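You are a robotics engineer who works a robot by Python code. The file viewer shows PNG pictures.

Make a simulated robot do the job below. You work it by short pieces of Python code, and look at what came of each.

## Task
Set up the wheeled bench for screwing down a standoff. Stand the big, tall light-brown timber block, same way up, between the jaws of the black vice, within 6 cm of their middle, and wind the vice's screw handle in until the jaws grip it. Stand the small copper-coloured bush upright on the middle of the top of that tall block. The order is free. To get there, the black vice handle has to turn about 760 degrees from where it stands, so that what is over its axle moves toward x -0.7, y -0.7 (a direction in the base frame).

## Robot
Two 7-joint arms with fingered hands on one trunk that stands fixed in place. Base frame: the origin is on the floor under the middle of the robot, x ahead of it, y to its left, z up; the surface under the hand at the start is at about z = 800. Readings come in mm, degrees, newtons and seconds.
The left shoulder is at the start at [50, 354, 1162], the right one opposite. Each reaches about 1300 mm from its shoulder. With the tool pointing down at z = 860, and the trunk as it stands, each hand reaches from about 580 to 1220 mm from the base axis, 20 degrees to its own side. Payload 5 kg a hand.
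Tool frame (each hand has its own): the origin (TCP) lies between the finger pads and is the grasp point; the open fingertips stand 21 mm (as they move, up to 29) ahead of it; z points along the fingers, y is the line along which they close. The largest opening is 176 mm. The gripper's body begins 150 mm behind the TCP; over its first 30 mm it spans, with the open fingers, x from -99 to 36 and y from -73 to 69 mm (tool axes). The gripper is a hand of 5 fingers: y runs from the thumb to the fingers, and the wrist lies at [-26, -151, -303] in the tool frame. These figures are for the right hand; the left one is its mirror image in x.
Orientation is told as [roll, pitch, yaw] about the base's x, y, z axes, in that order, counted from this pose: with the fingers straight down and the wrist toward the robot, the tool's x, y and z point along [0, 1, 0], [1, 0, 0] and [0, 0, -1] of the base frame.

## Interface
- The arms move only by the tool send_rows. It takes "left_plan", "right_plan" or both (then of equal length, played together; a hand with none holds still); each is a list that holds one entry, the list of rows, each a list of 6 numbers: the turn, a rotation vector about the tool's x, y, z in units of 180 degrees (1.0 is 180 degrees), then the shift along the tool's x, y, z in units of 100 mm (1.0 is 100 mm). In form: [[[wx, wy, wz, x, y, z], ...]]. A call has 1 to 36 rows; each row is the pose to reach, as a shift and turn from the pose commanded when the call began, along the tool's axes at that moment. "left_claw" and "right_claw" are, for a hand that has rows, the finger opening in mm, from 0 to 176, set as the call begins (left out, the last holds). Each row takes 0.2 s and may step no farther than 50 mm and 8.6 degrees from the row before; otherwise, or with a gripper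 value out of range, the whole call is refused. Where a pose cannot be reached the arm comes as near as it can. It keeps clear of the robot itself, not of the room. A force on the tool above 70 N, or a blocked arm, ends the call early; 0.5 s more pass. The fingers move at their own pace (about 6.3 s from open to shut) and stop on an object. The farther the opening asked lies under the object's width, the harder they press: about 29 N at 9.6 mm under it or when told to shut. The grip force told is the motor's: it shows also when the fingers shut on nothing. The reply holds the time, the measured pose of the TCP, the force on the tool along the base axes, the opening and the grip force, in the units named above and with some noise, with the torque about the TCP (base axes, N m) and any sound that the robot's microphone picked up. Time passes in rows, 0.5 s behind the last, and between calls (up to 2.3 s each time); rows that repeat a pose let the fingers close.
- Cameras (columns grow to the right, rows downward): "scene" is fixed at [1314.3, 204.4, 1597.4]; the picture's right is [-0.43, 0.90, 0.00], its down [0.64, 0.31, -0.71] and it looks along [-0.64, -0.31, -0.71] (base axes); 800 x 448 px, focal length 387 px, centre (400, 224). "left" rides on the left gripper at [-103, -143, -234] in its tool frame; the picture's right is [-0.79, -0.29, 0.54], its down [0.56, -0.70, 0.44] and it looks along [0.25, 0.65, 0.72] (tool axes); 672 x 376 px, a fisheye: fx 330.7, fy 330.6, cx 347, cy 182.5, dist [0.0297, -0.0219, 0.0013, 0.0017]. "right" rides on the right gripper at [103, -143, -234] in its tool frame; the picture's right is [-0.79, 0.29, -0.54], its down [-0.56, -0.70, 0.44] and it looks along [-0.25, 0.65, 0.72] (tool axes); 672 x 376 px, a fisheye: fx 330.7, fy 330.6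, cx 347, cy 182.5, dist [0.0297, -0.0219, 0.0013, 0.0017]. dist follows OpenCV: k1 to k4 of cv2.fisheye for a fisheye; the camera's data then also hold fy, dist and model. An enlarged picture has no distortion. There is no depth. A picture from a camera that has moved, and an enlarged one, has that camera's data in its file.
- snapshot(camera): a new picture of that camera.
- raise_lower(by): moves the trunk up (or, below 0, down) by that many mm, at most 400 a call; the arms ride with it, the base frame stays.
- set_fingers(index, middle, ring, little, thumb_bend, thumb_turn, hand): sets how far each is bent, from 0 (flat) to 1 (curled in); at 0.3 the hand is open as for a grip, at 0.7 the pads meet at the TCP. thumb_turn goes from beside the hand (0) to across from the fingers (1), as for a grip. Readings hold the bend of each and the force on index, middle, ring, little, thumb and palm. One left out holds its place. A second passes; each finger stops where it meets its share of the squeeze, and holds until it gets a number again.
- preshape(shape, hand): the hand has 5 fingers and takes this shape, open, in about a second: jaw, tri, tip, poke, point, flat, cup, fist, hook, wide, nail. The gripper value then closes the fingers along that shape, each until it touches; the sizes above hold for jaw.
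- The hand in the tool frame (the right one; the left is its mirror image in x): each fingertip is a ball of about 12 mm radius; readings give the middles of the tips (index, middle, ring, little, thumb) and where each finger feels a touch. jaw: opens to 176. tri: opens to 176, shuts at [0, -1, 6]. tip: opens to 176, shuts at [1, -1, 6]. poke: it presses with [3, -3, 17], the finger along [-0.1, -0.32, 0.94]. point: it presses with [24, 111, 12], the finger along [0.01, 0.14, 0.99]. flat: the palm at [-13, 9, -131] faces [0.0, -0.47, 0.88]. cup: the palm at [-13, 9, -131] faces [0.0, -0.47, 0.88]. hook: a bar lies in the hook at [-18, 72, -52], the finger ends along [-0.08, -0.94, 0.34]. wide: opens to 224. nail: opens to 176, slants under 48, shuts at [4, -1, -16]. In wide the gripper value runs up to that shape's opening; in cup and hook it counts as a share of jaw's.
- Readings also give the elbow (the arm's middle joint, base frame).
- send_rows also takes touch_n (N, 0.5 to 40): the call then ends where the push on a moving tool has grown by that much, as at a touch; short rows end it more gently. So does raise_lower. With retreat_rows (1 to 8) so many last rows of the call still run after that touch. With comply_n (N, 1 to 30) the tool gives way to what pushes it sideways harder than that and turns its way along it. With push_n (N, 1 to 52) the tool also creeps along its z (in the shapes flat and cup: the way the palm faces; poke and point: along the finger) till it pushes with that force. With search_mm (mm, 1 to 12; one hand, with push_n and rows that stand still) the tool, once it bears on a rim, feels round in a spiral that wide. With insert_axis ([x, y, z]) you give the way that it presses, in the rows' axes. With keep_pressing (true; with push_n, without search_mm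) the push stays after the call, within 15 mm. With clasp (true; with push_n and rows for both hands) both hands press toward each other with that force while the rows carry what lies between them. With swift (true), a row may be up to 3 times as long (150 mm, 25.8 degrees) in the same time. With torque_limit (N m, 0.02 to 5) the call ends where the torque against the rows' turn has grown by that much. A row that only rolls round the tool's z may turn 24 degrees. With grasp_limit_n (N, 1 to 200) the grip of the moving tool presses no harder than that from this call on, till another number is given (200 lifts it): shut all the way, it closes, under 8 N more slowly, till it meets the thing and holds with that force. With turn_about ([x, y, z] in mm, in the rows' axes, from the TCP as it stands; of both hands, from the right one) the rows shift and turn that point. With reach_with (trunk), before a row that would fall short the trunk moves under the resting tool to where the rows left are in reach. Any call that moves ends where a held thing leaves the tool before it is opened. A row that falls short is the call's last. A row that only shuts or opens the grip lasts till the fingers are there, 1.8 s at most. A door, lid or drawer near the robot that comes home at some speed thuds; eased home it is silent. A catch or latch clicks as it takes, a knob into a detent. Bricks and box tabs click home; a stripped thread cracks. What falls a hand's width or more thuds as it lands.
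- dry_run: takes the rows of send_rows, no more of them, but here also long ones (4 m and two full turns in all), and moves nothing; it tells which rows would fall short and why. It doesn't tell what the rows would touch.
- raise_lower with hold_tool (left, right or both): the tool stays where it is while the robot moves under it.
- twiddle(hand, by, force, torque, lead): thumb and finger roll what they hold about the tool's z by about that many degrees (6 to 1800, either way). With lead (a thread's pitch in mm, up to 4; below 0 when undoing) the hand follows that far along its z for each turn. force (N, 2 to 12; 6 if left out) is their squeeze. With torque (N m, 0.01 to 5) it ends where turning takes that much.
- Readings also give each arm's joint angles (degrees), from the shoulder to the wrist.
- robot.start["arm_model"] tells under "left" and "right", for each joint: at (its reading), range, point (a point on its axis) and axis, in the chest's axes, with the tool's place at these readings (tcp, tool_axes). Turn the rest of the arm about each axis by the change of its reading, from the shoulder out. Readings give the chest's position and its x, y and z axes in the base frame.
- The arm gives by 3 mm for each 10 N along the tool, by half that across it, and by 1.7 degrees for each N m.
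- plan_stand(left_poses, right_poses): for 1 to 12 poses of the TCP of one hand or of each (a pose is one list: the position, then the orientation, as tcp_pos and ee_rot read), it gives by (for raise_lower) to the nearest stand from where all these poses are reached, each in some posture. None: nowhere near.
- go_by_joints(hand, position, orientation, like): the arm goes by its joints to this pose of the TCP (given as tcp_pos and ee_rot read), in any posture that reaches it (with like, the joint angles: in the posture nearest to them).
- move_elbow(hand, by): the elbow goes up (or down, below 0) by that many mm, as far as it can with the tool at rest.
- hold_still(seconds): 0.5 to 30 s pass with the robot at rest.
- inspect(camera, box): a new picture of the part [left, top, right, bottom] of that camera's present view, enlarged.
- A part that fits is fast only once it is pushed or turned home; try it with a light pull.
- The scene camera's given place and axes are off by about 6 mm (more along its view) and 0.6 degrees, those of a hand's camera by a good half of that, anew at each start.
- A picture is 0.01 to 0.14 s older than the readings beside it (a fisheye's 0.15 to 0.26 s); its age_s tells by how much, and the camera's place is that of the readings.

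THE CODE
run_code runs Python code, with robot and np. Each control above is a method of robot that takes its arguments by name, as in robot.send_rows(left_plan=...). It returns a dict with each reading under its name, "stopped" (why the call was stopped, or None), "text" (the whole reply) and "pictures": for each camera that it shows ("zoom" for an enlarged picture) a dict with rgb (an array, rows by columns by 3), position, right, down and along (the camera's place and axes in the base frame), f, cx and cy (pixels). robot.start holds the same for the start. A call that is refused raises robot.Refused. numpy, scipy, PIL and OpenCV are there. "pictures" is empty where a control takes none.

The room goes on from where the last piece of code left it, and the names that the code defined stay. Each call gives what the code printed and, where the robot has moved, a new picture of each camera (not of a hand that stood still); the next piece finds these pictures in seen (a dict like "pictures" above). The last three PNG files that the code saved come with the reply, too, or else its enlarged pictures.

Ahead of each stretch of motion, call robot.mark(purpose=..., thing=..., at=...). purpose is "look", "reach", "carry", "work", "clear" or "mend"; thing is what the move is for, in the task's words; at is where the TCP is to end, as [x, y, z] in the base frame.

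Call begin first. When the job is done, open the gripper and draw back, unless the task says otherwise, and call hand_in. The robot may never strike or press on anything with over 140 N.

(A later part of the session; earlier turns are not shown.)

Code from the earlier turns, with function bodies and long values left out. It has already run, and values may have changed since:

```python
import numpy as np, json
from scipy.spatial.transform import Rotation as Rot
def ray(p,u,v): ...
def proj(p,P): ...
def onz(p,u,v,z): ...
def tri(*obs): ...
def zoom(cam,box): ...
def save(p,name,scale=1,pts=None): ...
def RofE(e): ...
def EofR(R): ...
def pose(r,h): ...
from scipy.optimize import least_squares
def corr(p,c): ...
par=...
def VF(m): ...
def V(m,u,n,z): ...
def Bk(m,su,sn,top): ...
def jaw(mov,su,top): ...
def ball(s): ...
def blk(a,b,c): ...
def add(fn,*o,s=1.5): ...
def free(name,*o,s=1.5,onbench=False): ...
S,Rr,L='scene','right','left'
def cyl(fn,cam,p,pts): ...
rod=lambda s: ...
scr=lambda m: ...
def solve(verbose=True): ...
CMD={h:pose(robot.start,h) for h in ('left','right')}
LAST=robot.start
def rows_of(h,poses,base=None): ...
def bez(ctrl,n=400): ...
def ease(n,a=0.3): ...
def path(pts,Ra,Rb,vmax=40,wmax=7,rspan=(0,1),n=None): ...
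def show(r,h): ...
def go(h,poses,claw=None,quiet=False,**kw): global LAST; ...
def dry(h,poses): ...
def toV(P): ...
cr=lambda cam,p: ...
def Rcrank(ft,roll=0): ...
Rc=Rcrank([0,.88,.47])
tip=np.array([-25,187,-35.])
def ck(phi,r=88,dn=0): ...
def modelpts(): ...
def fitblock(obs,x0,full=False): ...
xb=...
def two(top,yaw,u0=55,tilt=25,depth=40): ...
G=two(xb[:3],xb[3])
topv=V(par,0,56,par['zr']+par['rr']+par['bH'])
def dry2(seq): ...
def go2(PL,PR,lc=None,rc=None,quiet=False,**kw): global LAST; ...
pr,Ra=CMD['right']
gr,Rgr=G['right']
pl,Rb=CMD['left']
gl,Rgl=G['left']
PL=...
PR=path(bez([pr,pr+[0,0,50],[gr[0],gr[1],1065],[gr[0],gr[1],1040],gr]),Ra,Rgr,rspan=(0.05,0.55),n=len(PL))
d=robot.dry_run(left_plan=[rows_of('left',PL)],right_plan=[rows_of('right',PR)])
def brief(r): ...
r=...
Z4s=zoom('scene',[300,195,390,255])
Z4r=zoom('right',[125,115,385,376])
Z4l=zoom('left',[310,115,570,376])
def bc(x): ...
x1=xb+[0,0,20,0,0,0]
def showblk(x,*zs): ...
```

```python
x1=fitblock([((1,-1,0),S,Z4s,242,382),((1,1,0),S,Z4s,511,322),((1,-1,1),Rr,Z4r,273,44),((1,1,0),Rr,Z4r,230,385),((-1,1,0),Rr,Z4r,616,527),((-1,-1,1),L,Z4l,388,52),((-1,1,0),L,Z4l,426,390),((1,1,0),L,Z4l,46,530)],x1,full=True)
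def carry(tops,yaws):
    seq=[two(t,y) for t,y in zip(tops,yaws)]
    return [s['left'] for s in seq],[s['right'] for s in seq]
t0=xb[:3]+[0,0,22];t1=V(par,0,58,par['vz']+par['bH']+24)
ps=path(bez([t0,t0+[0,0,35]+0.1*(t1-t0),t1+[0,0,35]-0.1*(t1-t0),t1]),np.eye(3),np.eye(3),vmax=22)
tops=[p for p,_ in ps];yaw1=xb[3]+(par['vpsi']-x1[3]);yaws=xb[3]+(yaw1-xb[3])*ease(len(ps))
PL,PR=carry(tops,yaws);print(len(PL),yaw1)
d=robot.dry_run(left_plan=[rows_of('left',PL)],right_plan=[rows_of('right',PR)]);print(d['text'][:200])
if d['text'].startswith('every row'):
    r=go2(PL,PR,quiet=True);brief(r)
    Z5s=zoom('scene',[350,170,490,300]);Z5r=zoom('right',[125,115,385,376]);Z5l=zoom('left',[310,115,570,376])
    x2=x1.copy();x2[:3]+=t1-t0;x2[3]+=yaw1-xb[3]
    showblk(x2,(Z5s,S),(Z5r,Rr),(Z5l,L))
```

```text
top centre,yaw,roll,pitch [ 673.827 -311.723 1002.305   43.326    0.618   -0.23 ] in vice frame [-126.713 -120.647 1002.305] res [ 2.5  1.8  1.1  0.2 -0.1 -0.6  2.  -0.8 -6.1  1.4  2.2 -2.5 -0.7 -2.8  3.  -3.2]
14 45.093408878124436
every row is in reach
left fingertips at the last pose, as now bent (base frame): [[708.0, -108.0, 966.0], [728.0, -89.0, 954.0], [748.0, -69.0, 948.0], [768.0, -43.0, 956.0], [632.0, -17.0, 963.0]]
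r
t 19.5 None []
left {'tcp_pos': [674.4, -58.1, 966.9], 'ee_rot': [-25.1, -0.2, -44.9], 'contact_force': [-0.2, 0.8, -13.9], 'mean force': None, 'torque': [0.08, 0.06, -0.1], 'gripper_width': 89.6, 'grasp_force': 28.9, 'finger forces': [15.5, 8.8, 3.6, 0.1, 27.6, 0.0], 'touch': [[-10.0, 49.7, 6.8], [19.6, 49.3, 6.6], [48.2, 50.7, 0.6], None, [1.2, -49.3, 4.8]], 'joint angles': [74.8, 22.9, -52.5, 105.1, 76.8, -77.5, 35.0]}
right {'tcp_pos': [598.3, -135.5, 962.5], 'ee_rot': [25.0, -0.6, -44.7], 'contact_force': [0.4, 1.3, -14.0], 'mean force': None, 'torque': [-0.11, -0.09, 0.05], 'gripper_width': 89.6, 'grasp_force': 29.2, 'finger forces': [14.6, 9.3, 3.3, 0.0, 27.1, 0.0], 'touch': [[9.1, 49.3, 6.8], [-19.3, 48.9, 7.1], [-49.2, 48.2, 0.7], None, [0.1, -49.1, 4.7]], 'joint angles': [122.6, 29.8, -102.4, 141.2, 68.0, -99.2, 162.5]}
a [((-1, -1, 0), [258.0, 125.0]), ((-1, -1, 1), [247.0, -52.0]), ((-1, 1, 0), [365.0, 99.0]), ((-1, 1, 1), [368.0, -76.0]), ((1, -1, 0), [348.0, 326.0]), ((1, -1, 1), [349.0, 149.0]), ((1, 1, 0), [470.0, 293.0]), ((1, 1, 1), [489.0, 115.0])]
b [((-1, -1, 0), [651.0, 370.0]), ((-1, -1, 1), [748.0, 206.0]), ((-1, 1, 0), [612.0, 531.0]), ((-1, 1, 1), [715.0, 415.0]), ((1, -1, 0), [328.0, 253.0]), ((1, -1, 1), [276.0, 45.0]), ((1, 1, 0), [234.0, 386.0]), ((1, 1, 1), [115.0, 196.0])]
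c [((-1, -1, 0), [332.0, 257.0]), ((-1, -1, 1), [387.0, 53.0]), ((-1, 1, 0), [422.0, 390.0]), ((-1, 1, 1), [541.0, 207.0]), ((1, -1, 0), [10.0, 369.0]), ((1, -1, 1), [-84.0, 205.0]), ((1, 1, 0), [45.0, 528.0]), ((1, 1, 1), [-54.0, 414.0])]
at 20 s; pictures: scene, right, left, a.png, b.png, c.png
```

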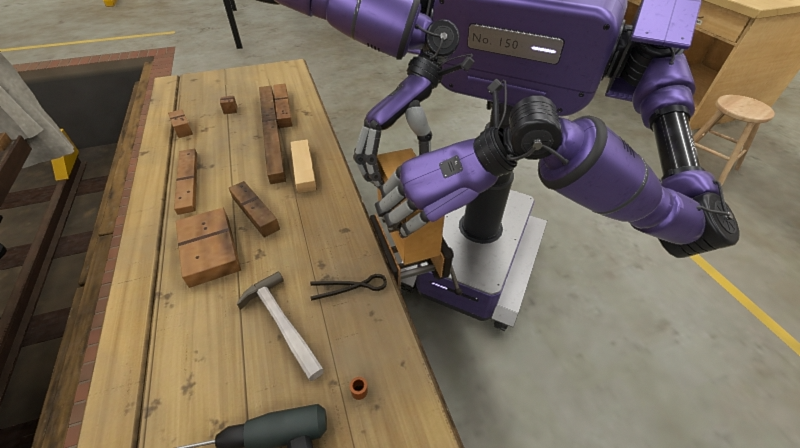

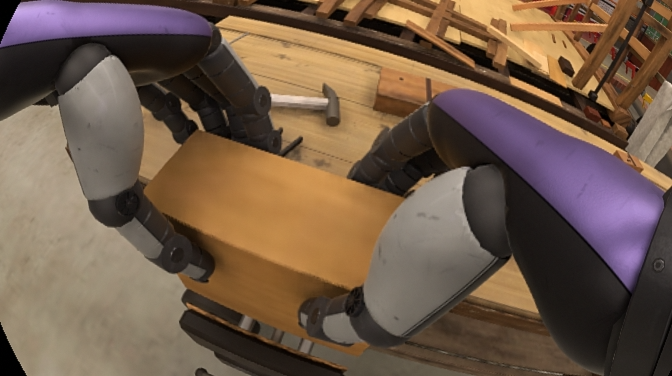

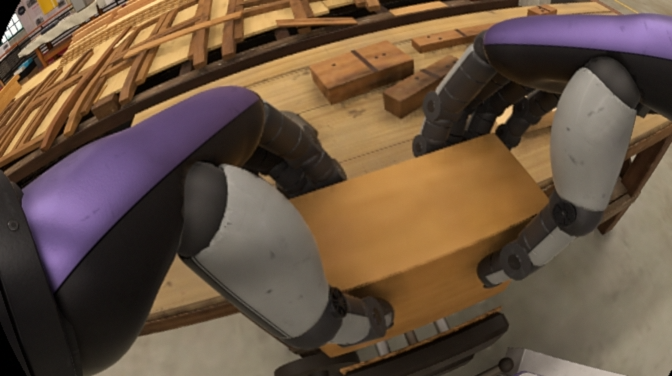

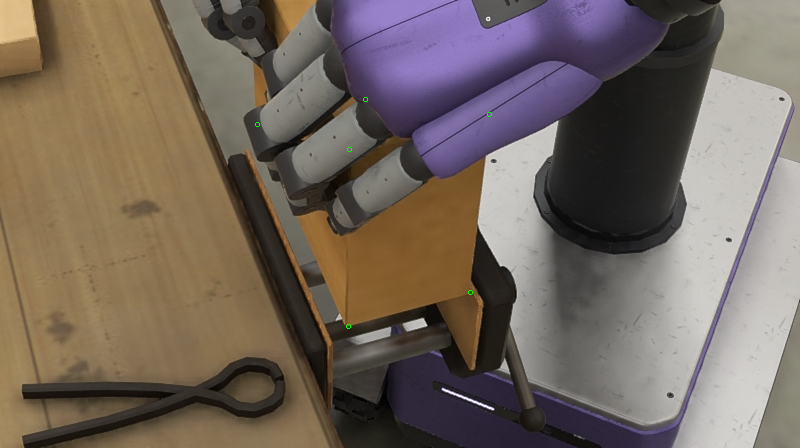

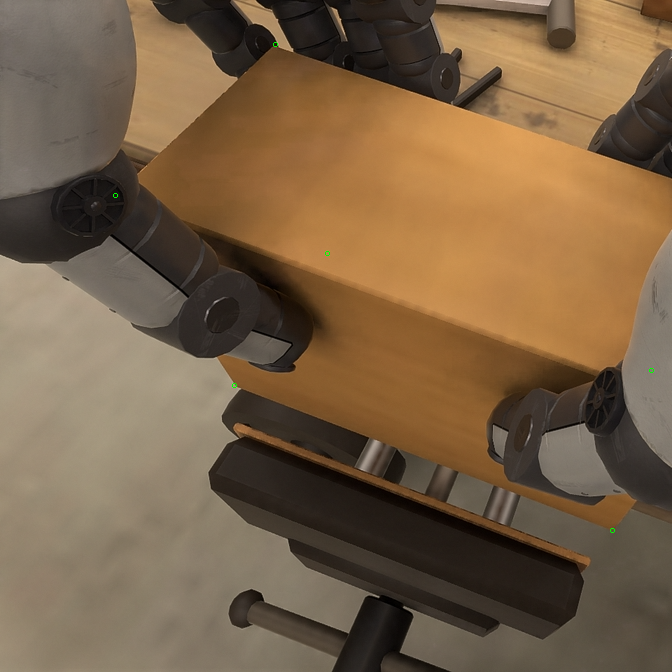

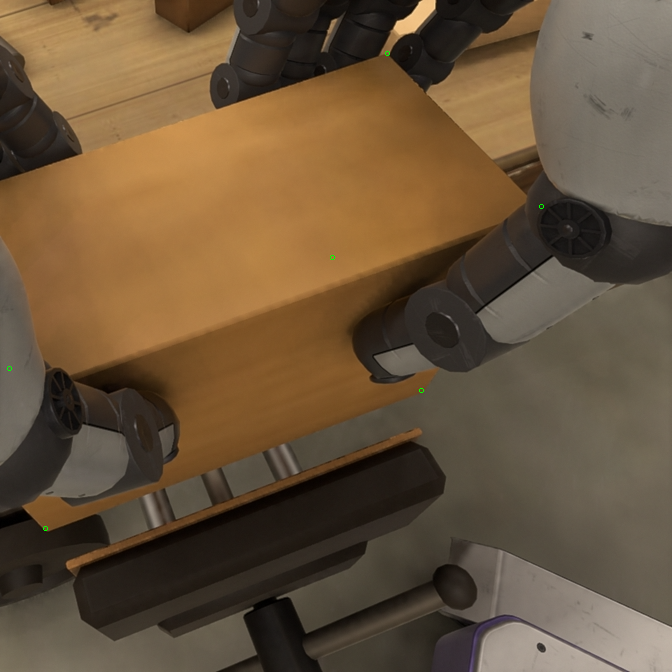

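```python
Z5rh=zoom('right',[170,330,330,376]);Z5lh=zoom('left',[400,335,540,376])
add(ball(1),(Rr,Z5r,247,609));add(ball(-1),(L,Z5l,455,587))
add(jaw(1,1,1),(Rr,Z5r,238,422),(L,Z5l,66,562),s=2);add(jaw(1,-1,1),(Rr,Z5r,591,559),(L,Z5l,418,428),s=2)
t2=V(par,0,54,par['zr']+par['rr']+par['bH']+9)
ps=path(bez([t1,t1-[0,0,50],t1-[0,0,70],t2+[0,0,20],t2]),np.eye(3),np.eye(3),vmax=15)
PL,PR=carry([p for p,_ in ps],[yaw1]*len(ps))
d=robot.dry_run(left_plan=[rows_of('left',PL)],right_plan=[rows_of('right',PR)]);print(d['text'][:100])
if d['text'].startswith('every row'):
    r=go2(PL,PR,quiet=True);brief(r)
    if not r['stopped'] and r['left_contact_force'][2]<-10 and r['right_contact_force'][2]<-10:
        PL,PR=carry([t2-[0,0,2.5*i] for i in range(1,9)],[yaw1]*8)
        r=go2(PL,PR,quiet=True,touch_n=9);brief(r)
```

```text
every row is in reach
left fingertips at the last pose, as now bent (base frame): [[711.0, -111.0, 8
t 21.8 None []
left {'tcp_pos': [677.9, -60.5, 852.9], 'ee_rot': [-25.3, 0.0, -44.7], 'contact_force': [1.4, -1.1, -15.5], 'mean force': None, 'torque': [0.02, 0.06, 0.02], 'gripper_width': 89.6, 'grasp_force': 28.9, 'finger forces': [15.9, 9.3, 3.8, 0.1, 27.1, 0.0], 'touch': [[-10.1, 50.1, 6.5], [19.9, 50.4, 7.2], [48.4, 50.1, -0.1], None, [0.7, -48.3, 4.7]], 'joint angles': [66.6, 24.4, -56.1, 104.9, 71.1, -70.9, 30.7]}
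right {'tcp_pos': [602.7, -137.6, 848.1], 'ee_rot': [25.1, -0.5, -44.7], 'contact_force': [-2.8, 1.3, -14.1], 'mean force': None, 'torque': [-0.06, -0.06, 0.14], 'gripper_width': 89.5, 'grasp_force': 28.8, 'finger forces': [13.6, 8.8, 4.1, 0.1, 28.3, 0.1], 'touch': [[10.1, 49.7, 6.5], [-19.5, 48.4, 7.0], [-48.4, 47.8, -0.3], None, [0.3, -49.7, 4.8]], 'joint angles': [113.4, 27.1, -112.8, 141.4, 53.0, -98.3, 168.9]}
t 23.6 stopped in row 6 (left hand): the force on the tool changed by as much as was asked; the commanded pose now lies on the row's line, as far along as the tool got []
left {'tcp_pos': [677.5, -60.8, 844.5], 'ee_rot': [-25.1, -0.2, -44.8], 'contact_force': [-0.9, -2.9, -9.9], 'mean force': None, 'torque': [0.0, 0.01, -0.03], 'gripper_width': 89.6, 'grasp_force': 29.6, 'finger forces': [15.5, 8.8, 3.8, 0.0, 27.5, 0.0], 'touch': [[-9.7, 49.6, 6.7], [20.1, 49.3, 6.9], [47.8, 50.4, 0.3], None, [-0.4, -49.7, 5.4]], 'joint angles': [66.0, 24.4, -56.2, 104.8, 70.6, -70.4, 30.3]}
right {'tcp_pos': [602.8, -139.4, 839.8], 'ee_rot': [25.1, -0.6, -44.6], 'contact_force': [0.7, 3.7, -10.7], 'mean force': None, 'torque': [-0.11, -0.08, 0.14], 'gripper_width': 89.3, 'grasp_force': 29.3, 'finger forces': [13.7, 9.0, 3.4, 0.0, 28.2, 0.1], 'touch': [[10.6, 49.3, 7.3], [-19.5, 48.2, 7.4], [-47.6, 48.0, 0.9], None, [1.0, -50.0, 4.8]], 'joint angles': [112.4, 27.1, -113.3, 141.3, 51.7, -98.6, 169.1]}
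at 24 s; pictures: scene, right, left, 053_zoom.png, 054_zoom.png
```

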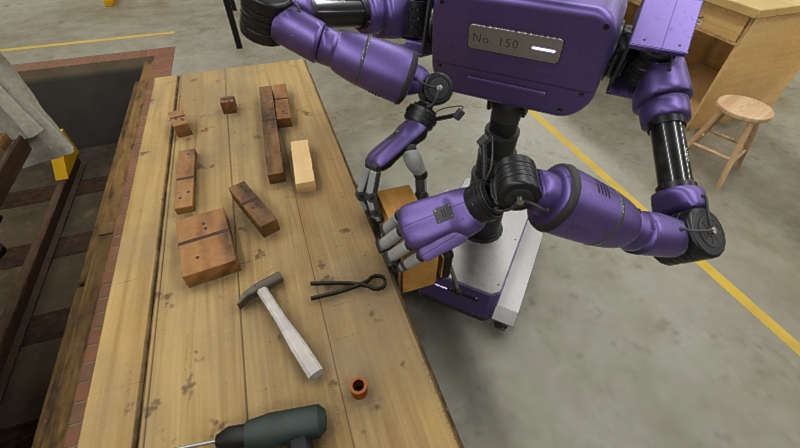

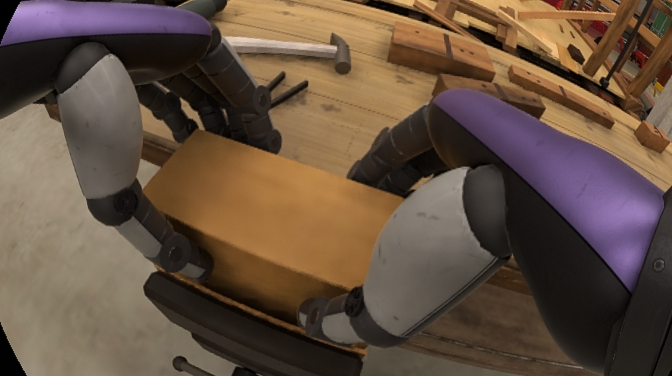

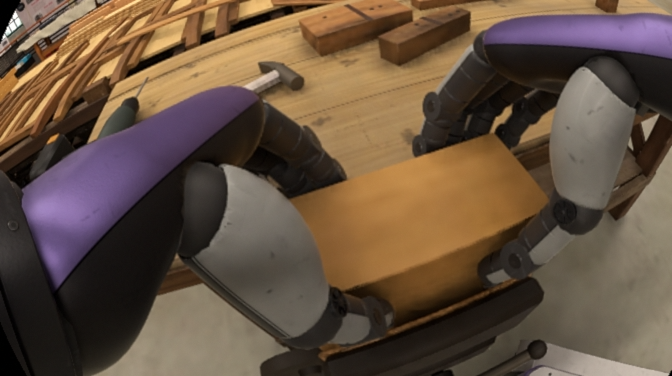

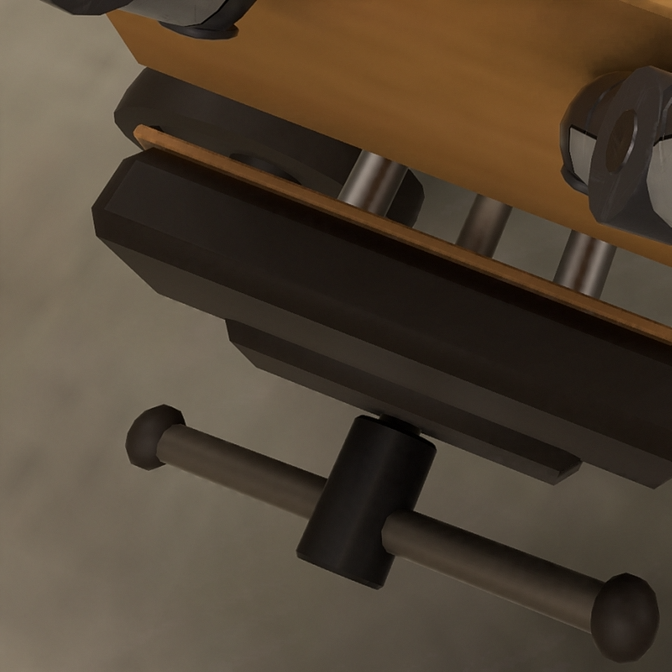

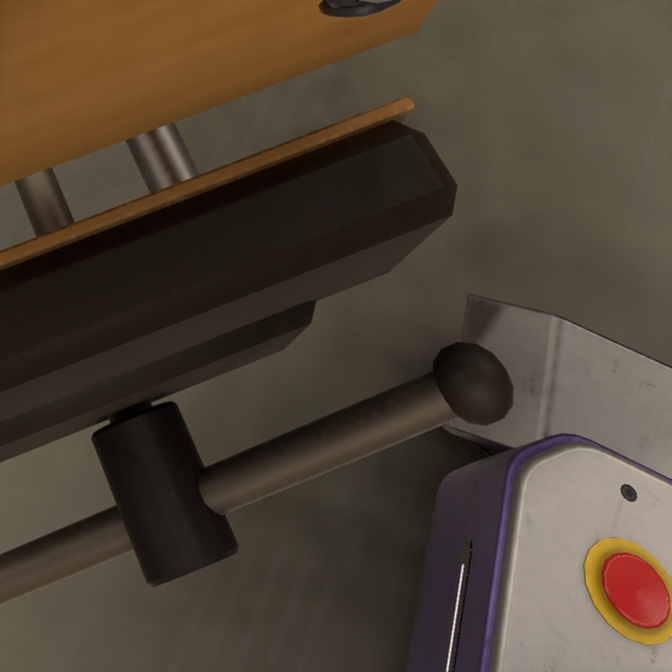

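```python
robot.mark(purpose='clear',thing='big, tall light-brown timber block',at=[float(x) for x in CMD['right'][0]+[0,0,110]])
r=go2([CMD['left']],[CMD['right']],lc=122,rc=122,quiet=True);brief(r)
add(ball(1),(Rr,Z5rh,157,437));add(ball(-1),(Rr,Z5rh,625,617),(L,Z5lh,474,383))
solve()
AM=robot.start['arm_model']
def fk(h,q,rd=None):
    rd=rd or LAST;m=AM[h];T=np.eye(4);pts=[]
    for i in range(7):
        a=np.array(m['axis'][i]);p=np.array(m['point'][i]);pts.append((T@np.r_[p,1])[:3])
        Rm=Rot.from_rotvec(a/np.linalg.norm(a)*np.radians(q[i]-m['at'][i])).as_matrix()
        A=np.eye(4);A[:3,:3]=Rm;A[:3,3]=p-Rm@p;T=T@A
    C=np.array(rd['chest axes']).T;c=np.array(rd['chest position'])
    return c+C@(T@np.r_[m['tcp'],1])[:3],C@T[:3,:3]@np.array(m['tool_axes']).T,np.array([c+C@p for p in pts])
for h in('left','right'):
    p,R,pts=fk(h,r[h+'_joint angles']);print(p,EofR(R),pts[[1,3,5]])
Z6s=zoom('scene',[350,170,490,310])
x3=np.r_[V(par,0,53,par['zr']+par['rr']+par['bH']),par['vpsi'],0,0]
showblk(x3,(Z6s,S))
```

```text
t 25.2 None []
left {'tcp_pos': [677.4, -61.2, 845.2], 'ee_rot': [-25.1, -0.2, -44.7], 'contact_force': [0.3, -0.4, -0.1], 'mean force': [-0.17, -0.45, -2.13], 'torque': [-0.01, -0.04, 0.02], 'gripper_width': 123.0, 'grasp_force': 0.1, 'finger forces': [0.0, 0.0, 0.0, 0.0, 0.0, 0.0], 'touch': None, 'joint angles': [65.9, 24.4, -56.2, 104.9, 70.5, -70.4, 30.4]}
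right {'tcp_pos': [600.0, -139.5, 839.1], 'ee_rot': [25.0, -0.5, -44.6], 'contact_force': [0.4, -0.1, -0.7], 'mean force': [0.04, 0.4, -1.94], 'torque': [-0.01, -0.01, -0.01], 'gripper_width': 121.5, 'grasp_force': 0.1, 'finger forces': [0.0, 0.0, 0.0, 0.1, 0.1, 0.0], 'touch': None, 'joint angles': [112.3, 27.1, -113.3, 141.3, 51.7, -98.6, 169.0]}
cost 31.693277296727203 210
{'scene': array([ 1.354, -0.897,  8.666, -0.55 ,  0.044, -0.49 ]), 'right': array([0.769, 0.779, 0.934, 0.103, 0.204, 0.221]), 'left': array([-1.738,  0.261,  3.2  ,  0.04 ,  0.146,  0.025])}
{'zb': (801.6, 1.5), 'bx': (677.7, 0.6), 'by': (-310.5, 0.6), 'bpsi': (44.8, 0.1), 'bL': (229.6, 0.7), 'bW': (96.8, 0.6), 'bH': (180.0, 1.2), 'vx': (678.6, 0.6), 'vy': (-135.6, 0.6), 'vz': (800.8, 1.3), 'vpsi': (44.9, 0.1), 'vw': (109.7, 0.3), 'vh': (85.2, 1.0), 'gap': (118.9, 0.5), 'sr': (50.1, 0.2), 'zr': (689.8, 1.5), 'rr': (10.4, 0.2), 'zs': (666.8, 1.5), 'rs': (8.5, 0.2), 'dh': (72.0, 0.3), 'Lb': (120.9, 0.4), 'th': (30.6, 0.3), 'ux': (1068.2, 0.9), 'uy': (1.7, 0.7), 'uz': (830.9, 1.5), 'k1x': (901.8, 0.9), 'k1y': (-62.0, 0.8), 'k3x': (1079.5, 1.1), 'k3y': (48.3, 0.9), 'k4x': (979.1, 1.3), 'k4y': (55.4, 1.1), 'p1x': (933.3, 1.1), 'p1y': (-210.2, 1.1), 'p1z': (810.3, 2.0), 'h1x': (1028.9, 1.2), 'h1y': (-342.0, 1.3), 'h1z': (827.7, 2.0), 'pxx': (844.6, 1.1), 'pxy': (-123.6, 1.1), 'pxz': (810.9, 2.2)}
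[665.168 -60.657 855.644] [-24.502  -0.852 -44.741] [[  50.015  354.3   1163.902]
 [ 461.714  532.799  941.976]
 [ 660.513  154.286 1117.93 ]]
[ 589.079 -138.097  849.274] [ 25.629  -1.132 -44.577] [[  50.015 -353.9   1163.902]
 [ 496.923 -551.175 1273.208]
 [ 369.504 -138.813 1107.76 ]]
a [((-1, -1, 0), [266.0, 208.0]), ((-1, -1, 1), [259.0, 68.0]), ((-1, 1, 0), [359.0, 185.0]), ((-1, 1, 1), [363.0, 46.0]), ((1, -1, 0), [344.0, 394.0]), ((1, -1, 1), [346.0, 258.0]), ((1, 1, 0), [448.0, 364.0]), ((1, 1, 1), [465.0, 227.0])]
at 25 s; pictures: scene, right, left, a.png
```

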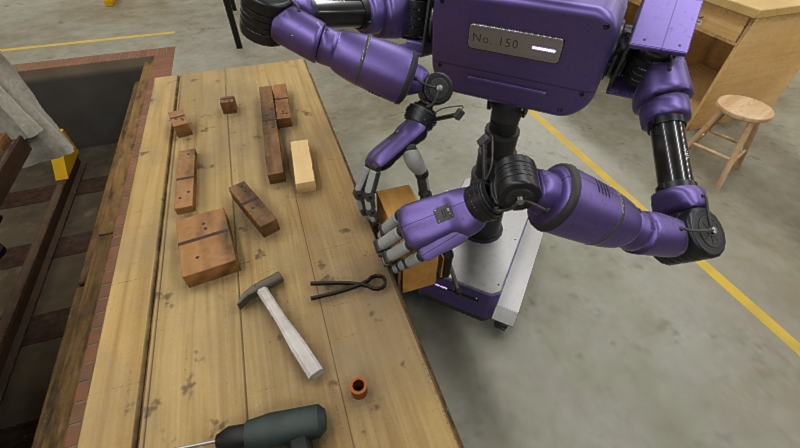

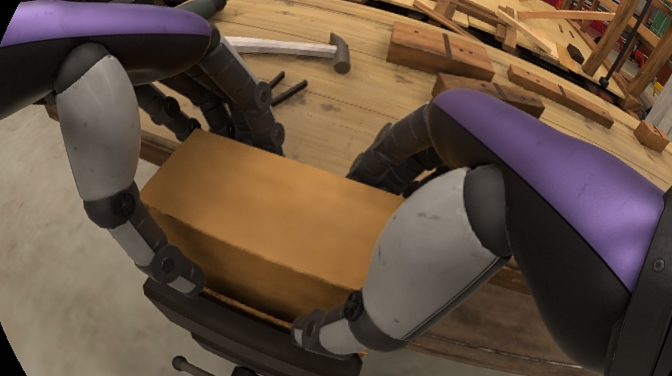

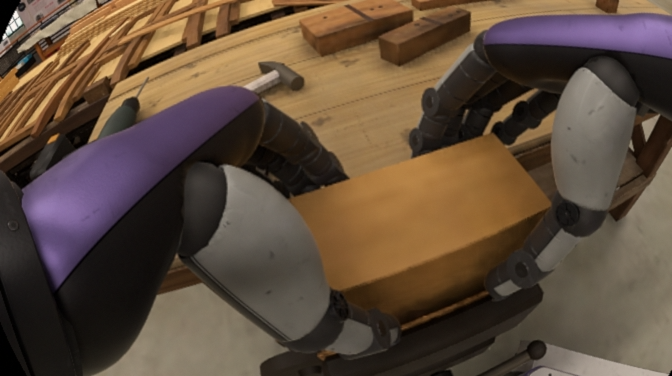

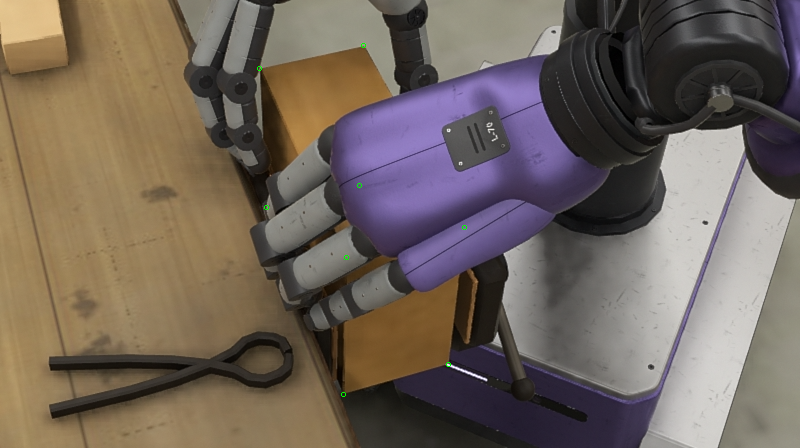

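```python
o,U,N=VF(par)
pl,Rl=CMD['left'];pr,Rr_=CMD['right']
def ck(phi,r=88,dn=0): return V(par,-r*np.sin(np.radians(phi)),par['gap']+par['dh']-10+dn,par['zs']+r*np.cos(np.radians(phi)))-Rc@tip
rp=(V(par,-60,-20,1010),RofE([0,0,-35]))
for roll in (0,-30,30):
    Rc=Rcrank([0,.88,.47],roll);tip=np.array([-25,187,-35.])
    pre=ck(25,dn=55)
    pts=bez([pl,pl+[0,0,130],pl+[0,0,140]+80*N+60*U,pre+[0,0,230]+200*U+30*N,pre+100*U+40*N,pre])
    PLp=path(pts,Rl,Rc,n=12,rspan=(0.2,0.9))
    seq=PLp+[(ck(a),Rc) for a in range(25,420,30)]
    d=robot.dry_run(left_plan=[rows_of('left',seq)],right_plan=[rows_of('right',[(pr+[0,0,20],Rr_),(pr+[0,0,60],Rr_),(pr+[0,0,100],Rr_)]+[rp]*(len(seq)-3))])
    print(roll,EofR(Rc),'wrist',pre+Rc@[26,-151,-303],d['text'].split('\n')[:-2])
    print([int(np.linalg.norm(p+R@[26,-151,-303]-[50,354,1164])) for p,R in seq])
```

```text
0 [  0.    -28.106 -45.089] wrist [222.263 341.77  823.726] ['left hand would fall short: row 8, 9, 10, 11, 12 (row 8: joint 4 at its end (1 is at the shoulder); short by 11.0 mm and 1.0 degrees; another posture of the arm reaches the last pose; with reach_with the robot looks for a place from which the rows are in reach)']
[659, 652, 625, 561, 494, 435, 390, 364, 363, 377, 382, 381, 403, 420, 456, 498, 535, 559, 565, 552, 523, 483, 442, 412, 403, 420]
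-30 [-33.206 -24.079 -30.137] wrist [244.747 364.184 787.889] ['every row is in reach']
[659, 651, 620, 556, 494, 443, 409, 397, 405, 422, 425, 423, 443, 459, 494, 536, 574, 600, 607, 596, 567, 527, 485, 453, 443, 459]
30 [ 33.206 -24.079 -60.04 ] wrist [190.102 309.707 838.889] ['left hand would fall short: row 7, 8, 9, 10, 11, 12, 13, 14, 15, 16, 17 (row 7: joint 4 at its end (1 is at the shoulder); short by 7.0 mm and 1.0 degrees; another posture of the arm reaches the last pose; with reach_with the robot looks for a place from which the rows are in reach)']
[659, 652, 630, 566, 493, 423, 363, 325, 323, 347, 356, 356, 380, 401, 438, 479, 514, 535, 538, 522, 491, 451, 411, 384, 380, 401]
at 25 s; pictures: scene
```

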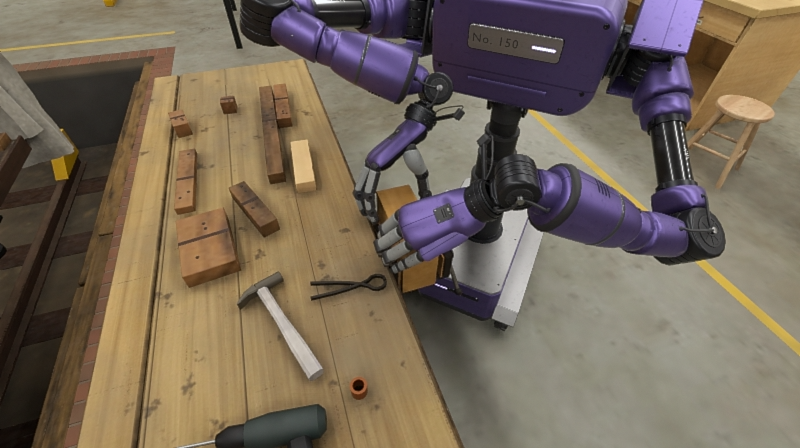

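```python
Rc=Rcrank([0,.88,.47],-35)
robot.mark(purpose='reach',thing="vice's screw handle",at=[float(x) for x in ck(25)])
r=robot.set_fingers(hand='left',index=0.0);LAST=r
show(r,'left')
Z7s=zoom('scene',[340,190,440,280]);Z7r=zoom('right',[180,0,340,160])
p,R=pose(r,'left');T=[p+R@np.array(t) for t in r['left_fingertips']]
save(cr(S,Z7s),'a.png',pts=T);save(cr(Rr,Z7r),'b.png',pts=T)
```

```text
t 26.4 stopped None
  left tcp_pos [677.4, -61.2, 845.4]
  left ee_rot [-25.1, -0.2, -44.7]
  left contact_force [0.6, 0.2, 0.2]
  left torque [-0.04, 0.02, -0.01]
  left gripper_width 180.8
  left grasp_force 0.0
  left bend [0.23, 0.42, 0.42, 0.43, 0.42, 0.99]
  left finger forces [0.0, 0.1, 0.1, 0.0, 0.1, 0.1]
  left fingertips [[-16.4, 120.2, -4.6], [20.4, 72.9, 6.8], [47.9, 74.3, 0.0], [75.3, 77.3, -23.0], [0.3, -75.5, 4.5]]
  left joint angles [65.9, 24.4, -56.2, 104.9, 70.5, -70.4, 30.4]
  left elbow [461.9, 533.2, 938.7]
  * left_mean force [0.13, -0.16, 0.25]
  * right_mean force [-0.08, 0.11, 0.12]
  chest [47.2, 0.2, 1165.5]
at 26 s; pictures: scene, left, a.png, b.png
```

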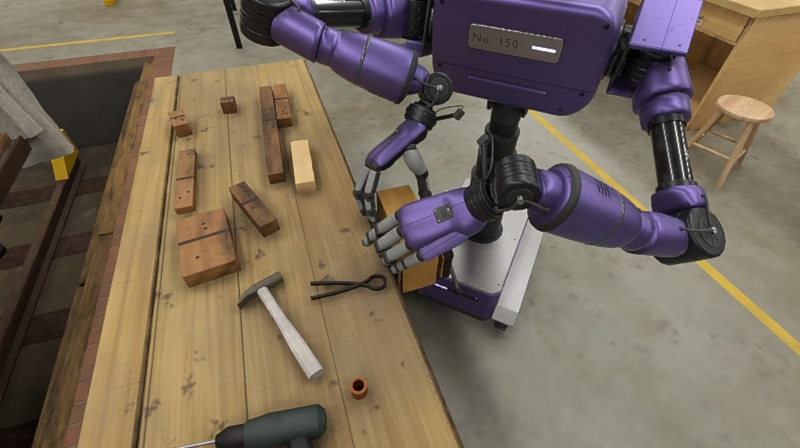

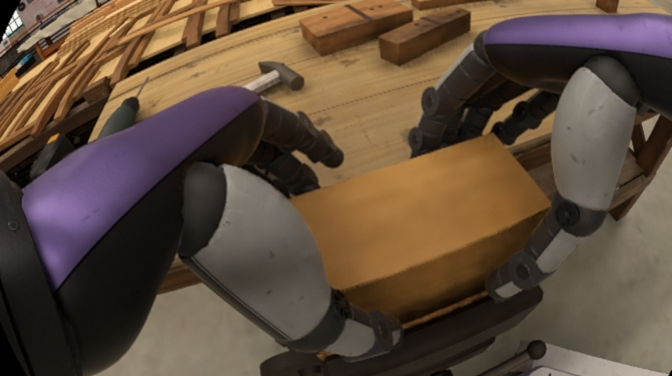

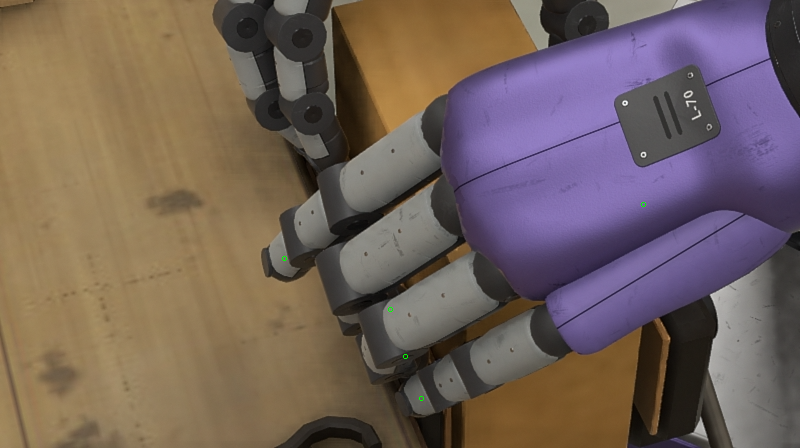

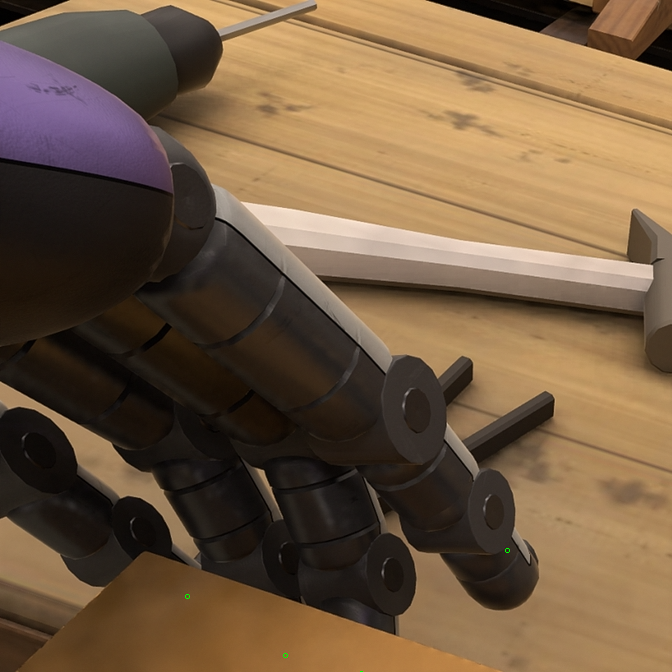

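```python
r=robot.snapshot(camera='scene');print(r['text'])
Z7s=zoom('scene',[330,190,430,280]);Z7r=zoom('right',[170,0,330,140]);Z7l=zoom('left',[230,50,370,190])
save(Z7s,'a.png');save(Z7r,'b.png');save(Z7l,'c.png')
```

```text
taken
at 26 s; pictures: a.png, b.png, c.png
```

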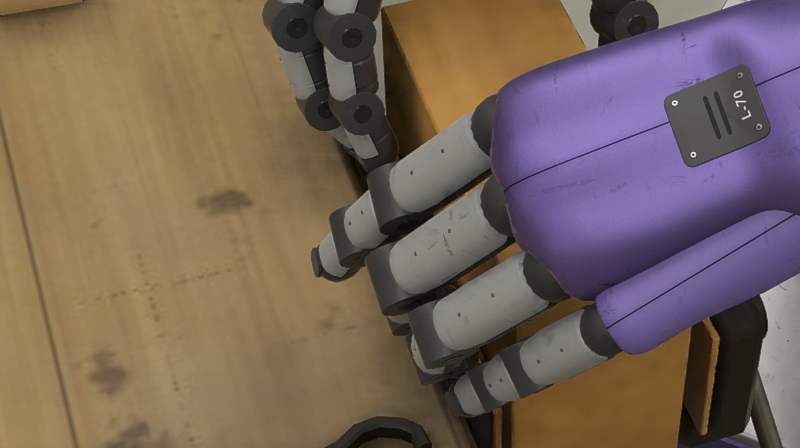

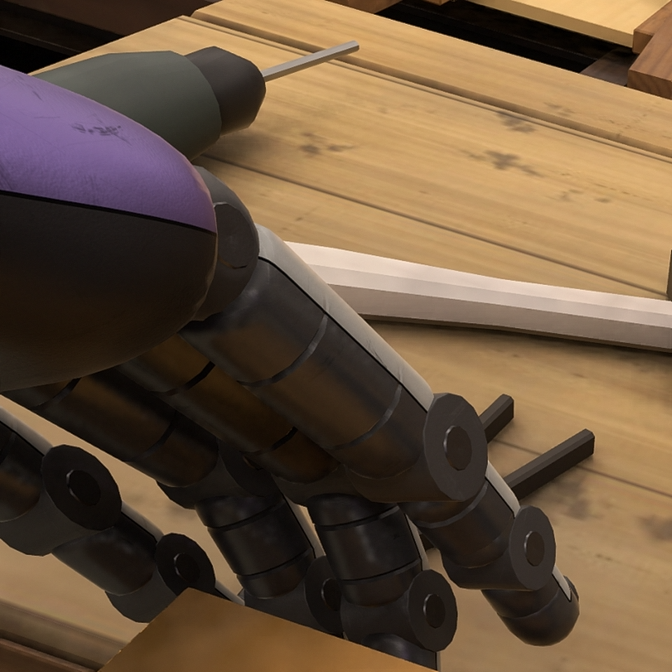

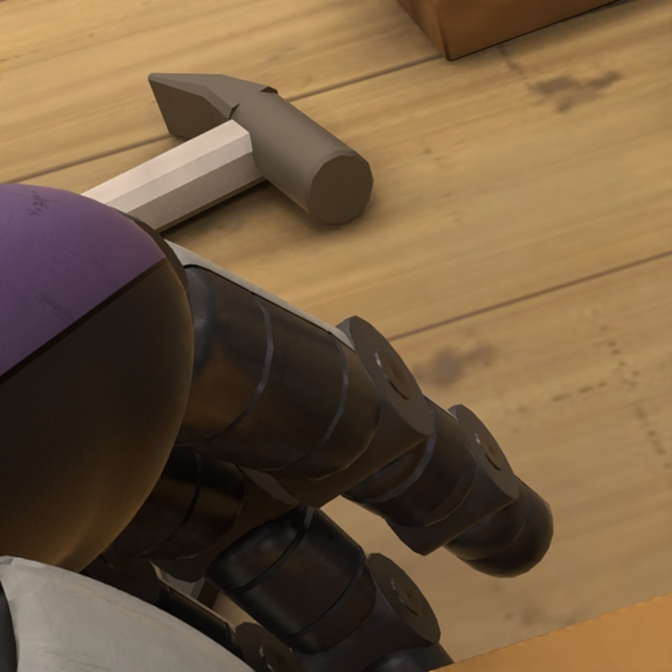

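```python
p,R=pose(LAST,'left')
for nm,a,b in(('PIP',(458,447),(394,368)),('DIP',(535,548),(486,449)),('tip',(538,606),(508,534))):
    P_,e=tri((cr(Rr,Z7r),*a),(cr(L,Z7l),*b));print(nm,R.T@(P_-p),e)
oo,dd=ray(cr(Rr,Z7r),232,235);oo=R.T@(oo-p);dd=R.T@dd
for x in(-24,-28,-32): print('MCP',oo+dd*(x-oo[0])/dd[0])
def boxd(q,lo,hi): return np.linalg.norm(np.maximum(0,np.maximum(np.array(lo)-q,q-np.array(hi))))
def segd(q,a,b):
    t=np.clip((q-a)@(b-a)/((b-a)@(b-a)),0,1);return np.linalg.norm(q-a-t*(b-a))
def clear(P,gap=None):
    q=toV(P);g=gap or par['gap']
    return min(boxd(q,[-116,4,700],[116,102,881]),boxd(q,[-110,g,650],[110,g+35,802]),boxd(q,[-1000,-800,700],[520,0,802]),segd(P,ball(1)(par),ball(-1)(par))-11,boxd(q,[-17,g,650],[17,g+92,684]))
def handpts(h,tips): 
    t=np.array(tips,float);s=1 if h=='left' else -1
    return np.vstack([t,[[s*19,98,-48],[s*48,98,-52],[s*75,85,-60],[0,-85,-25],[0,-80,-70]]])
tip=np.array([-25,187,-35.]);Rc=Rcrank([0,.88,.47],-35)
pl,Rl=CMD['left'];pr,Rr_=CMD['right']
pre=ck(20,dn=65)
pts=bez([pl,pl+[0,0,45]+130*U,pl+[0,0,70]+260*U-15*N,pl+[0,0,30]+200*U+180*N,pre+[0,0,60]+260*U+20*N,pre+90*U+15*N,pre])
PL=path(pts,Rl,Rc,vmax=38,rspan=(0.25,0.9))
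rp=(np.array([780,-170,1010.]),RofE([0,0,-12]))
PR=path(bez([pr,pr+[0,0,90],pr+[0,0,150],pr+[0,0,190],rp[0]+[-60,10,10],rp[0]]),Rr_,rp[1],n=len(PL),rspan=(0.33,1))
hl=handpts('left',[tip,[-16,120,-5],[-20,150,-15]]+LAST['left_fingertips'][1:]);hr=handpts('right',LAST['right_fingertips'])
for (a,Ra),(b,Rb) in zip(PL,PR):
    print(toV(a).round(0),round(min(clear(a+Ra@t) for t in hl)-12),toV(b).round(0),round(min(clear(b+Rb@t) for t in hr)-12))
d=robot.dry_run(left_plan=[rows_of('left',PL)],right_plan=[rows_of('right',PR)]);print(d['text'])
```

```text
PIP [-34.051  85.101 -72.446] [0.4, 0.4]
DIP [-30.106 102.67  -29.348] [0.6, 0.6]
tip [-19.034 104.536  -5.403] [2.6, 2.6]
MCP [ -24.      57.666 -136.724]
MCP [ -28.      53.336 -137.59 ]
MCP [ -32.      49.005 -138.455]
[ 56.  54. 846.] 11 [-56.  51. 842.] 8
[ 67.  54. 850.] 11 [-56.  51. 847.] 12
[ 85.  54. 855.] 11 [-56.  51. 855.] 12
[109.  54. 863.] 12 [-56.  51. 866.] 12
[139.  57. 871.] 25 [-56.  51. 879.] 12
[172.  65. 878.] 43 [-56.  51. 894.] 13
[203.  84. 880.] 46 [-56.  50. 910.] 17
[223. 115. 873.] 54 [-56.  50. 926.] 26
[229. 150. 860.] 70 [-55.  49. 943.] 40
[226. 184. 844.] 73 [-53.  46. 959.] 57
[217. 216. 826.] 82 [-50.  42. 974.] 75
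[205. 246. 807.] 80 [-45.  35. 988.] 89
[190. 274. 787.] 72 [ -38.   25. 1000.] 99
[171. 301. 766.] 61 [ -30.   13. 1007.] 107
[150. 325. 746.] 50 [ -21.    1. 1012.] 112
[127. 346. 725.] 43 [ -12.  -13. 1015.] 114
[101. 364. 705.] 42 [  -2.  -26. 1016.] 116
[ 72. 379. 686.] 55 [   7.  -39. 1017.] 116
[ 41. 390. 669.] 70 [  16.  -52. 1016.] 116
[ 10. 397. 656.] 69 [  25.  -64. 1015.] 115
[-19. 399. 646.] 64 [  33.  -75. 1014.] 115
[-44. 398. 641.] 60 [  39.  -84. 1012.] 116
[-63. 397. 638.] 59 [  44.  -91. 1011.] 117
[-74. 395. 638.] 57 [  47.  -95. 1010.] 117
[-78. 394. 638.] 55 [  47.  -96. 1010.] 118
every row is in reach
left fingertips at the last pose, as now bent (base frame): [[434.0, 31.0, 697.0], [416.0, 65.0, 650.0], [434.0, 85.0, 639.0], [452.0, 116.0, 642.0], [284.0, 119.0, 606.0]]
right fingertips at the last pose, as now bent (base frame): [[853.0, -175.0, 1002.0], [847.0, -205.0, 1002.0], [841.0, -232.0, 1009.0], [837.0, -258.0, 1031.0], [706.0, -154.0, 1005.0]]
at 26 s; pictures: scene
```

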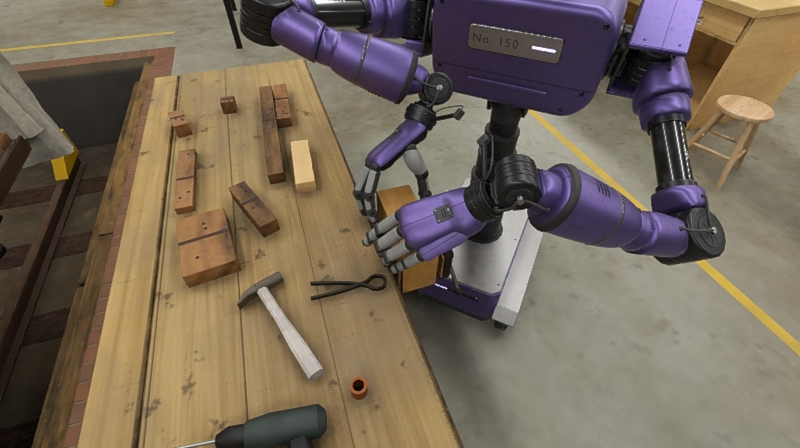

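```python
tip=np.array([-33,180,-68.]);Rc=Rcrank([-0.1,.88,.47],-35)
pre=ck(20,dn=60)
pts=bez([pl,pl+[0,0,45]+130*U,pl+[0,0,70]+260*U-15*N,pl+[0,0,30]+200*U+180*N,pre+[0,0,80]+260*U+25*N,pre+90*U+15*N,pre])
PL=path(pts,Rl,Rc,vmax=38,rspan=(0.25,0.9))
PR=path(bez([pr,pr+[0,0,90],pr+[0,0,150],pr+[0,0,190],rp[0]+[-60,10,10],rp[0]]),Rr_,rp[1],n=len(PL),rspan=(0.33,1))
hl=handpts('left',[tip,[-25,187,-35],[-16,120,-5],[-20,150,-25]]+LAST['left_fingertips'][1:])
cl=[round(min(clear(a+Ra@t) for t in hl)-12) for a,Ra in PL];print(cl)
d=robot.dry_run(left_plan=[rows_of('left',PL)],right_plan=[rows_of('right',PR)]);print(d['text'][:150])
if d['text'].startswith('every row') and min(cl)>8:
    robot.mark(purpose='reach',thing="vice's screw handle",at=[float(x) for x in ck(25)])
    r=go2(PL,PR,quiet=True);show(r,'left');show(r,'right')
```

```text
[11, 11, 11, 13, 25, 44, 46, 54, 67, 75, 75, 73, 62, 49, 42, 27, 22, 35, 48, 45, 38, 32, 26, 20, 18]
every row is in reach
left fingertips at the last pose, as now bent (base frame): [[444.0, 6.0, 672.0], [422.0, 40.0, 628.0], [437.0, 62.0, 617.0], [4
t 31.9 stopped None
  left tcp_pos [348.6, 58.6, 619.6]
  left ee_rot [-37.0, -19.3, -23.9]
  left contact_force [0.6, -0.4, -0.2]
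  left torque [0.04, 0.03, -0.02]
  left gripper_width 234.2
  left grasp_force 0.0
  left bend [0.0, 0.42, 0.42, 0.43, 0.47, 0.98]
  left finger forces [0.0, 0.0, 0.0, 0.1, 0.1, 0.0]
  left fingertips [[-21.2, 168.5, -43.4], [20.4, 72.9, 6.8], [47.9, 74.3, 0.0], [75.3, 77.3, -23.0], [0.3, -75.5, 4.5]]
  left joint angles [-16.3, 45.4, -35.1, 138.0, 23.1, -24.1, 32.2]
  left elbow [-70.1, 694.9, 815.4]
  * left joints allow a turn about the tool's z of [260.0, -30.0]
  * right joints allow a turn about the tool's z of [130.0, -210.0]
  chest [46.9, 0.3, 1165.6]
t 31.9 stopped None
  right tcp_pos [780.0, -169.7, 1007.9]
  right ee_rot [-0.1, 0.3, -12.3]
  right contact_force [0.7, 1.0, 0.3]
  right torque [-0.01, -0.02, -0.01]
  right gripper_width 121.7
  right grasp_force 0.1
  right bend [0.43, 0.42, 0.42, 0.43, 0.42, 0.99]
  right finger forces [0.0, 0.1, 0.1, 0.0, 0.1, 0.0]
  right fingertips [[9.4, 72.6, 6.7], [-20.7, 74.1, 6.6], [-47.7, 73.6, 0.0], [-73.0, 75.0, -22.4], [-0.2, -75.2, 4.9]]
  right joint angles [124.4, 32.4, -104.5, 109.8, 74.5, -82.0, 90.3]
  right elbow [441.1, -591.4, 1358.5]
  * left joints allow a turn about the tool's z of [260.0, -30.0]
  * right joints allow a turn about the tool's z of [130.0, -210.0]
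  chest [46.9, 0.3, 1165.6]
at 32 s; pictures: scene, right, left
```

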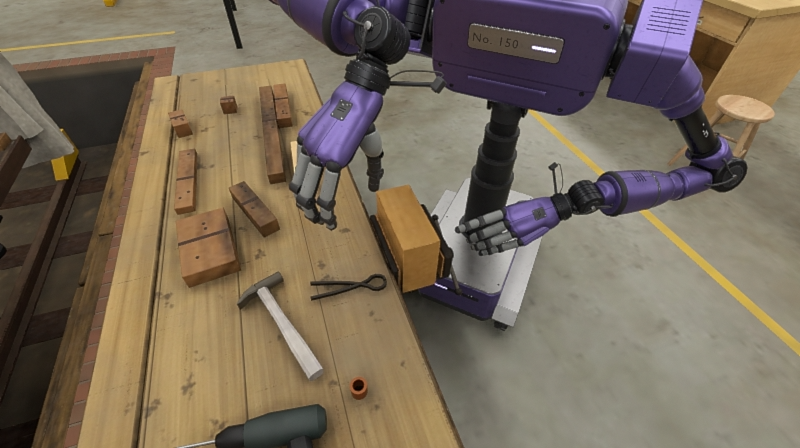

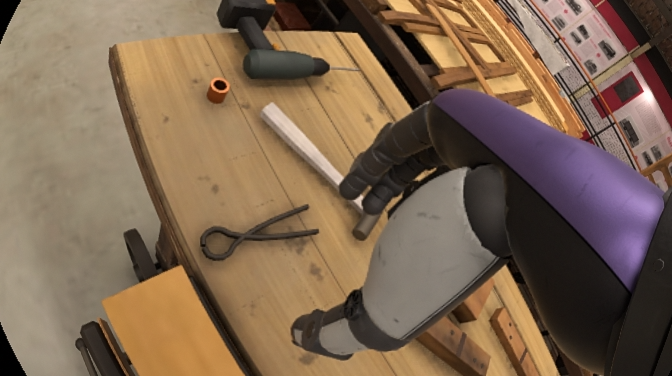

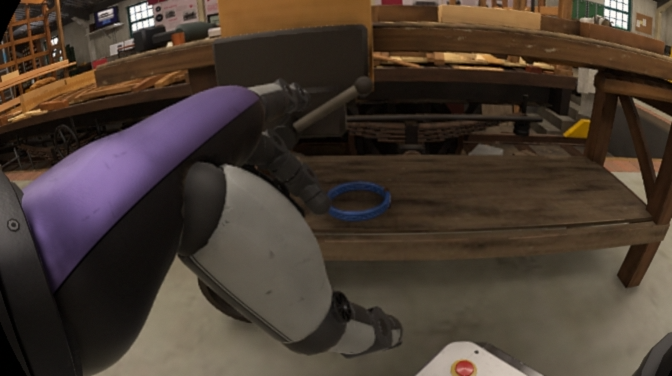

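```python
Z8s=zoom('scene',[430,200,520,265]);Z8l=zoom('left',[245,50,385,160])
p,R=pose(LAST,'left');T=[p+R@np.array(t) for t in LAST['left_fingertips']]
print([toV(t).round(1) for t in T])
ex=[p+R@np.array(t) for t in([-14,50,-138],)]
def bright(p,g=0.55):
    q=dict(p);q['rgb']=(255*(np.array(p['rgb'])/255.)**g).astype(np.uint8);return q
save(cr(S,Z8s),'a.png',pts=T+ex+modelpts()[8:]);save(bright(cr(L,Z8l)),'b.png',pts=T+ex+modelpts()[8:])
```

```text
[array([-36.3, 240.2, 720. ]), array([-58.3, 305.3, 627. ]), array([-32.2, 310.1, 617. ]), array([  1.9, 320.9, 619.7]), array([-124.2,  434.9,  591.1])]
at 32 s; pictures: a.png, b.png
```

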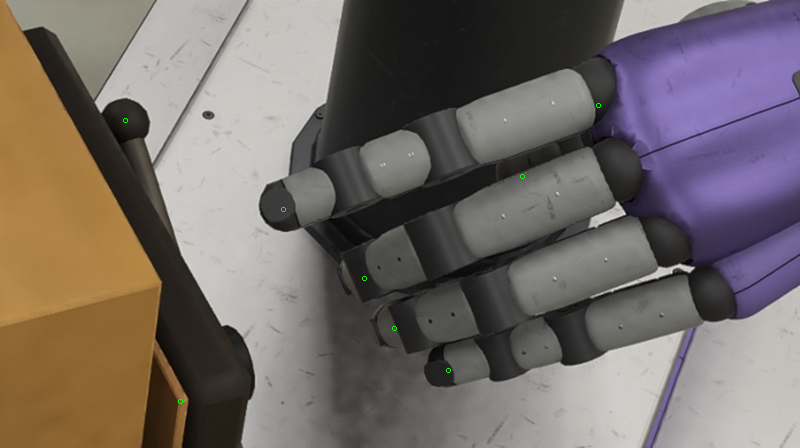

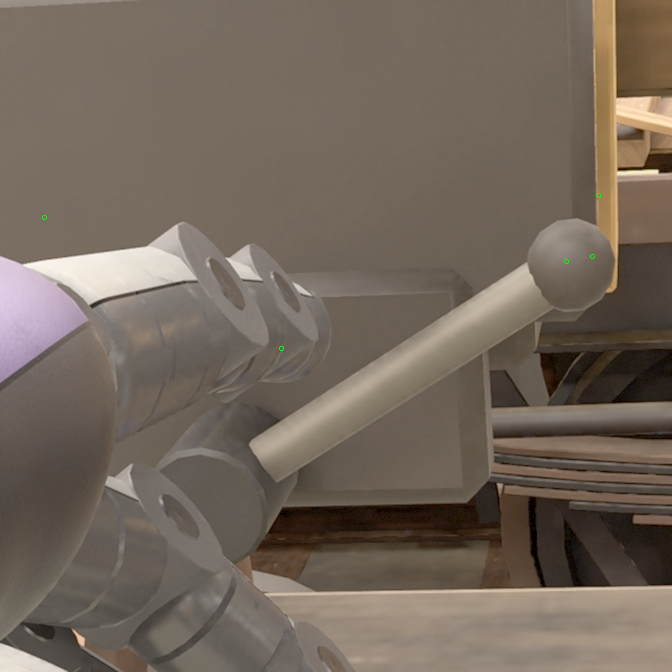

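```python
def at_x(pic,u,v,x):
    oo,dd=ray(pic,u,v);oo=R.T@(oo-p);dd=R.T@dd;return oo+dd*(x-oo[0])/dd[0]
for nm,uv in(('PIP',(226,283)),('DIP',(286,292))):
    print(nm,[at_x(cr(L,Z8l),*uv,x).round(1) for x in(-31,-34,-37)])
# scene view: knuckle centres, as seen
for nm,uv,uvl in(('PIP',(440,143),(226,283)),('DIP',(350,180),(286,292))):
    def res(x): return np.r_[proj(cr(S,Z8s),p+R@x)-uv,proj(cr(L,Z8l),p+R@(x+[-13,0,0]))-uvl]
    s=least_squares(res,[-20,120,-80]);print(nm,s.x,s.fun.round(1),toV(p+R@s.x))
print('tip ray', [at_x(cr(S,Z8s),286,204,x) for x in(-18,-21,-24)], 'mm/px',((T[0]-Z8s['position'])@Z8s['along'])/Z8s['f'])
```

```text
PIP [array([-31. , 137.7, -82.4]), array([-34. , 125.9, -88.8]), array([-37. , 114.2, -95.2])]
DIP [array([-31. , 171.9, -52.2]), array([-34. , 158.7, -59.9]), array([-37. , 145.5, -67.5])]
PIP [-24.179 113.018 -95.798] [-0.8 -1.1 -0.5  0.3] [-33.214 313.002 742.895]
DIP [-23.585 146.318 -67.046] [-1.1 -1.7 -0.8  0.6] [-34.76  270.43  731.892]
tip ray [array([ -18.   ,  263.608, -126.719]), array([-21.   , 207.07 , -78.825]), array([-24.   , 150.532, -30.931])] mm/px 0.4536357476595253
at 32 s; pictures: none, as the robot has not moved
```

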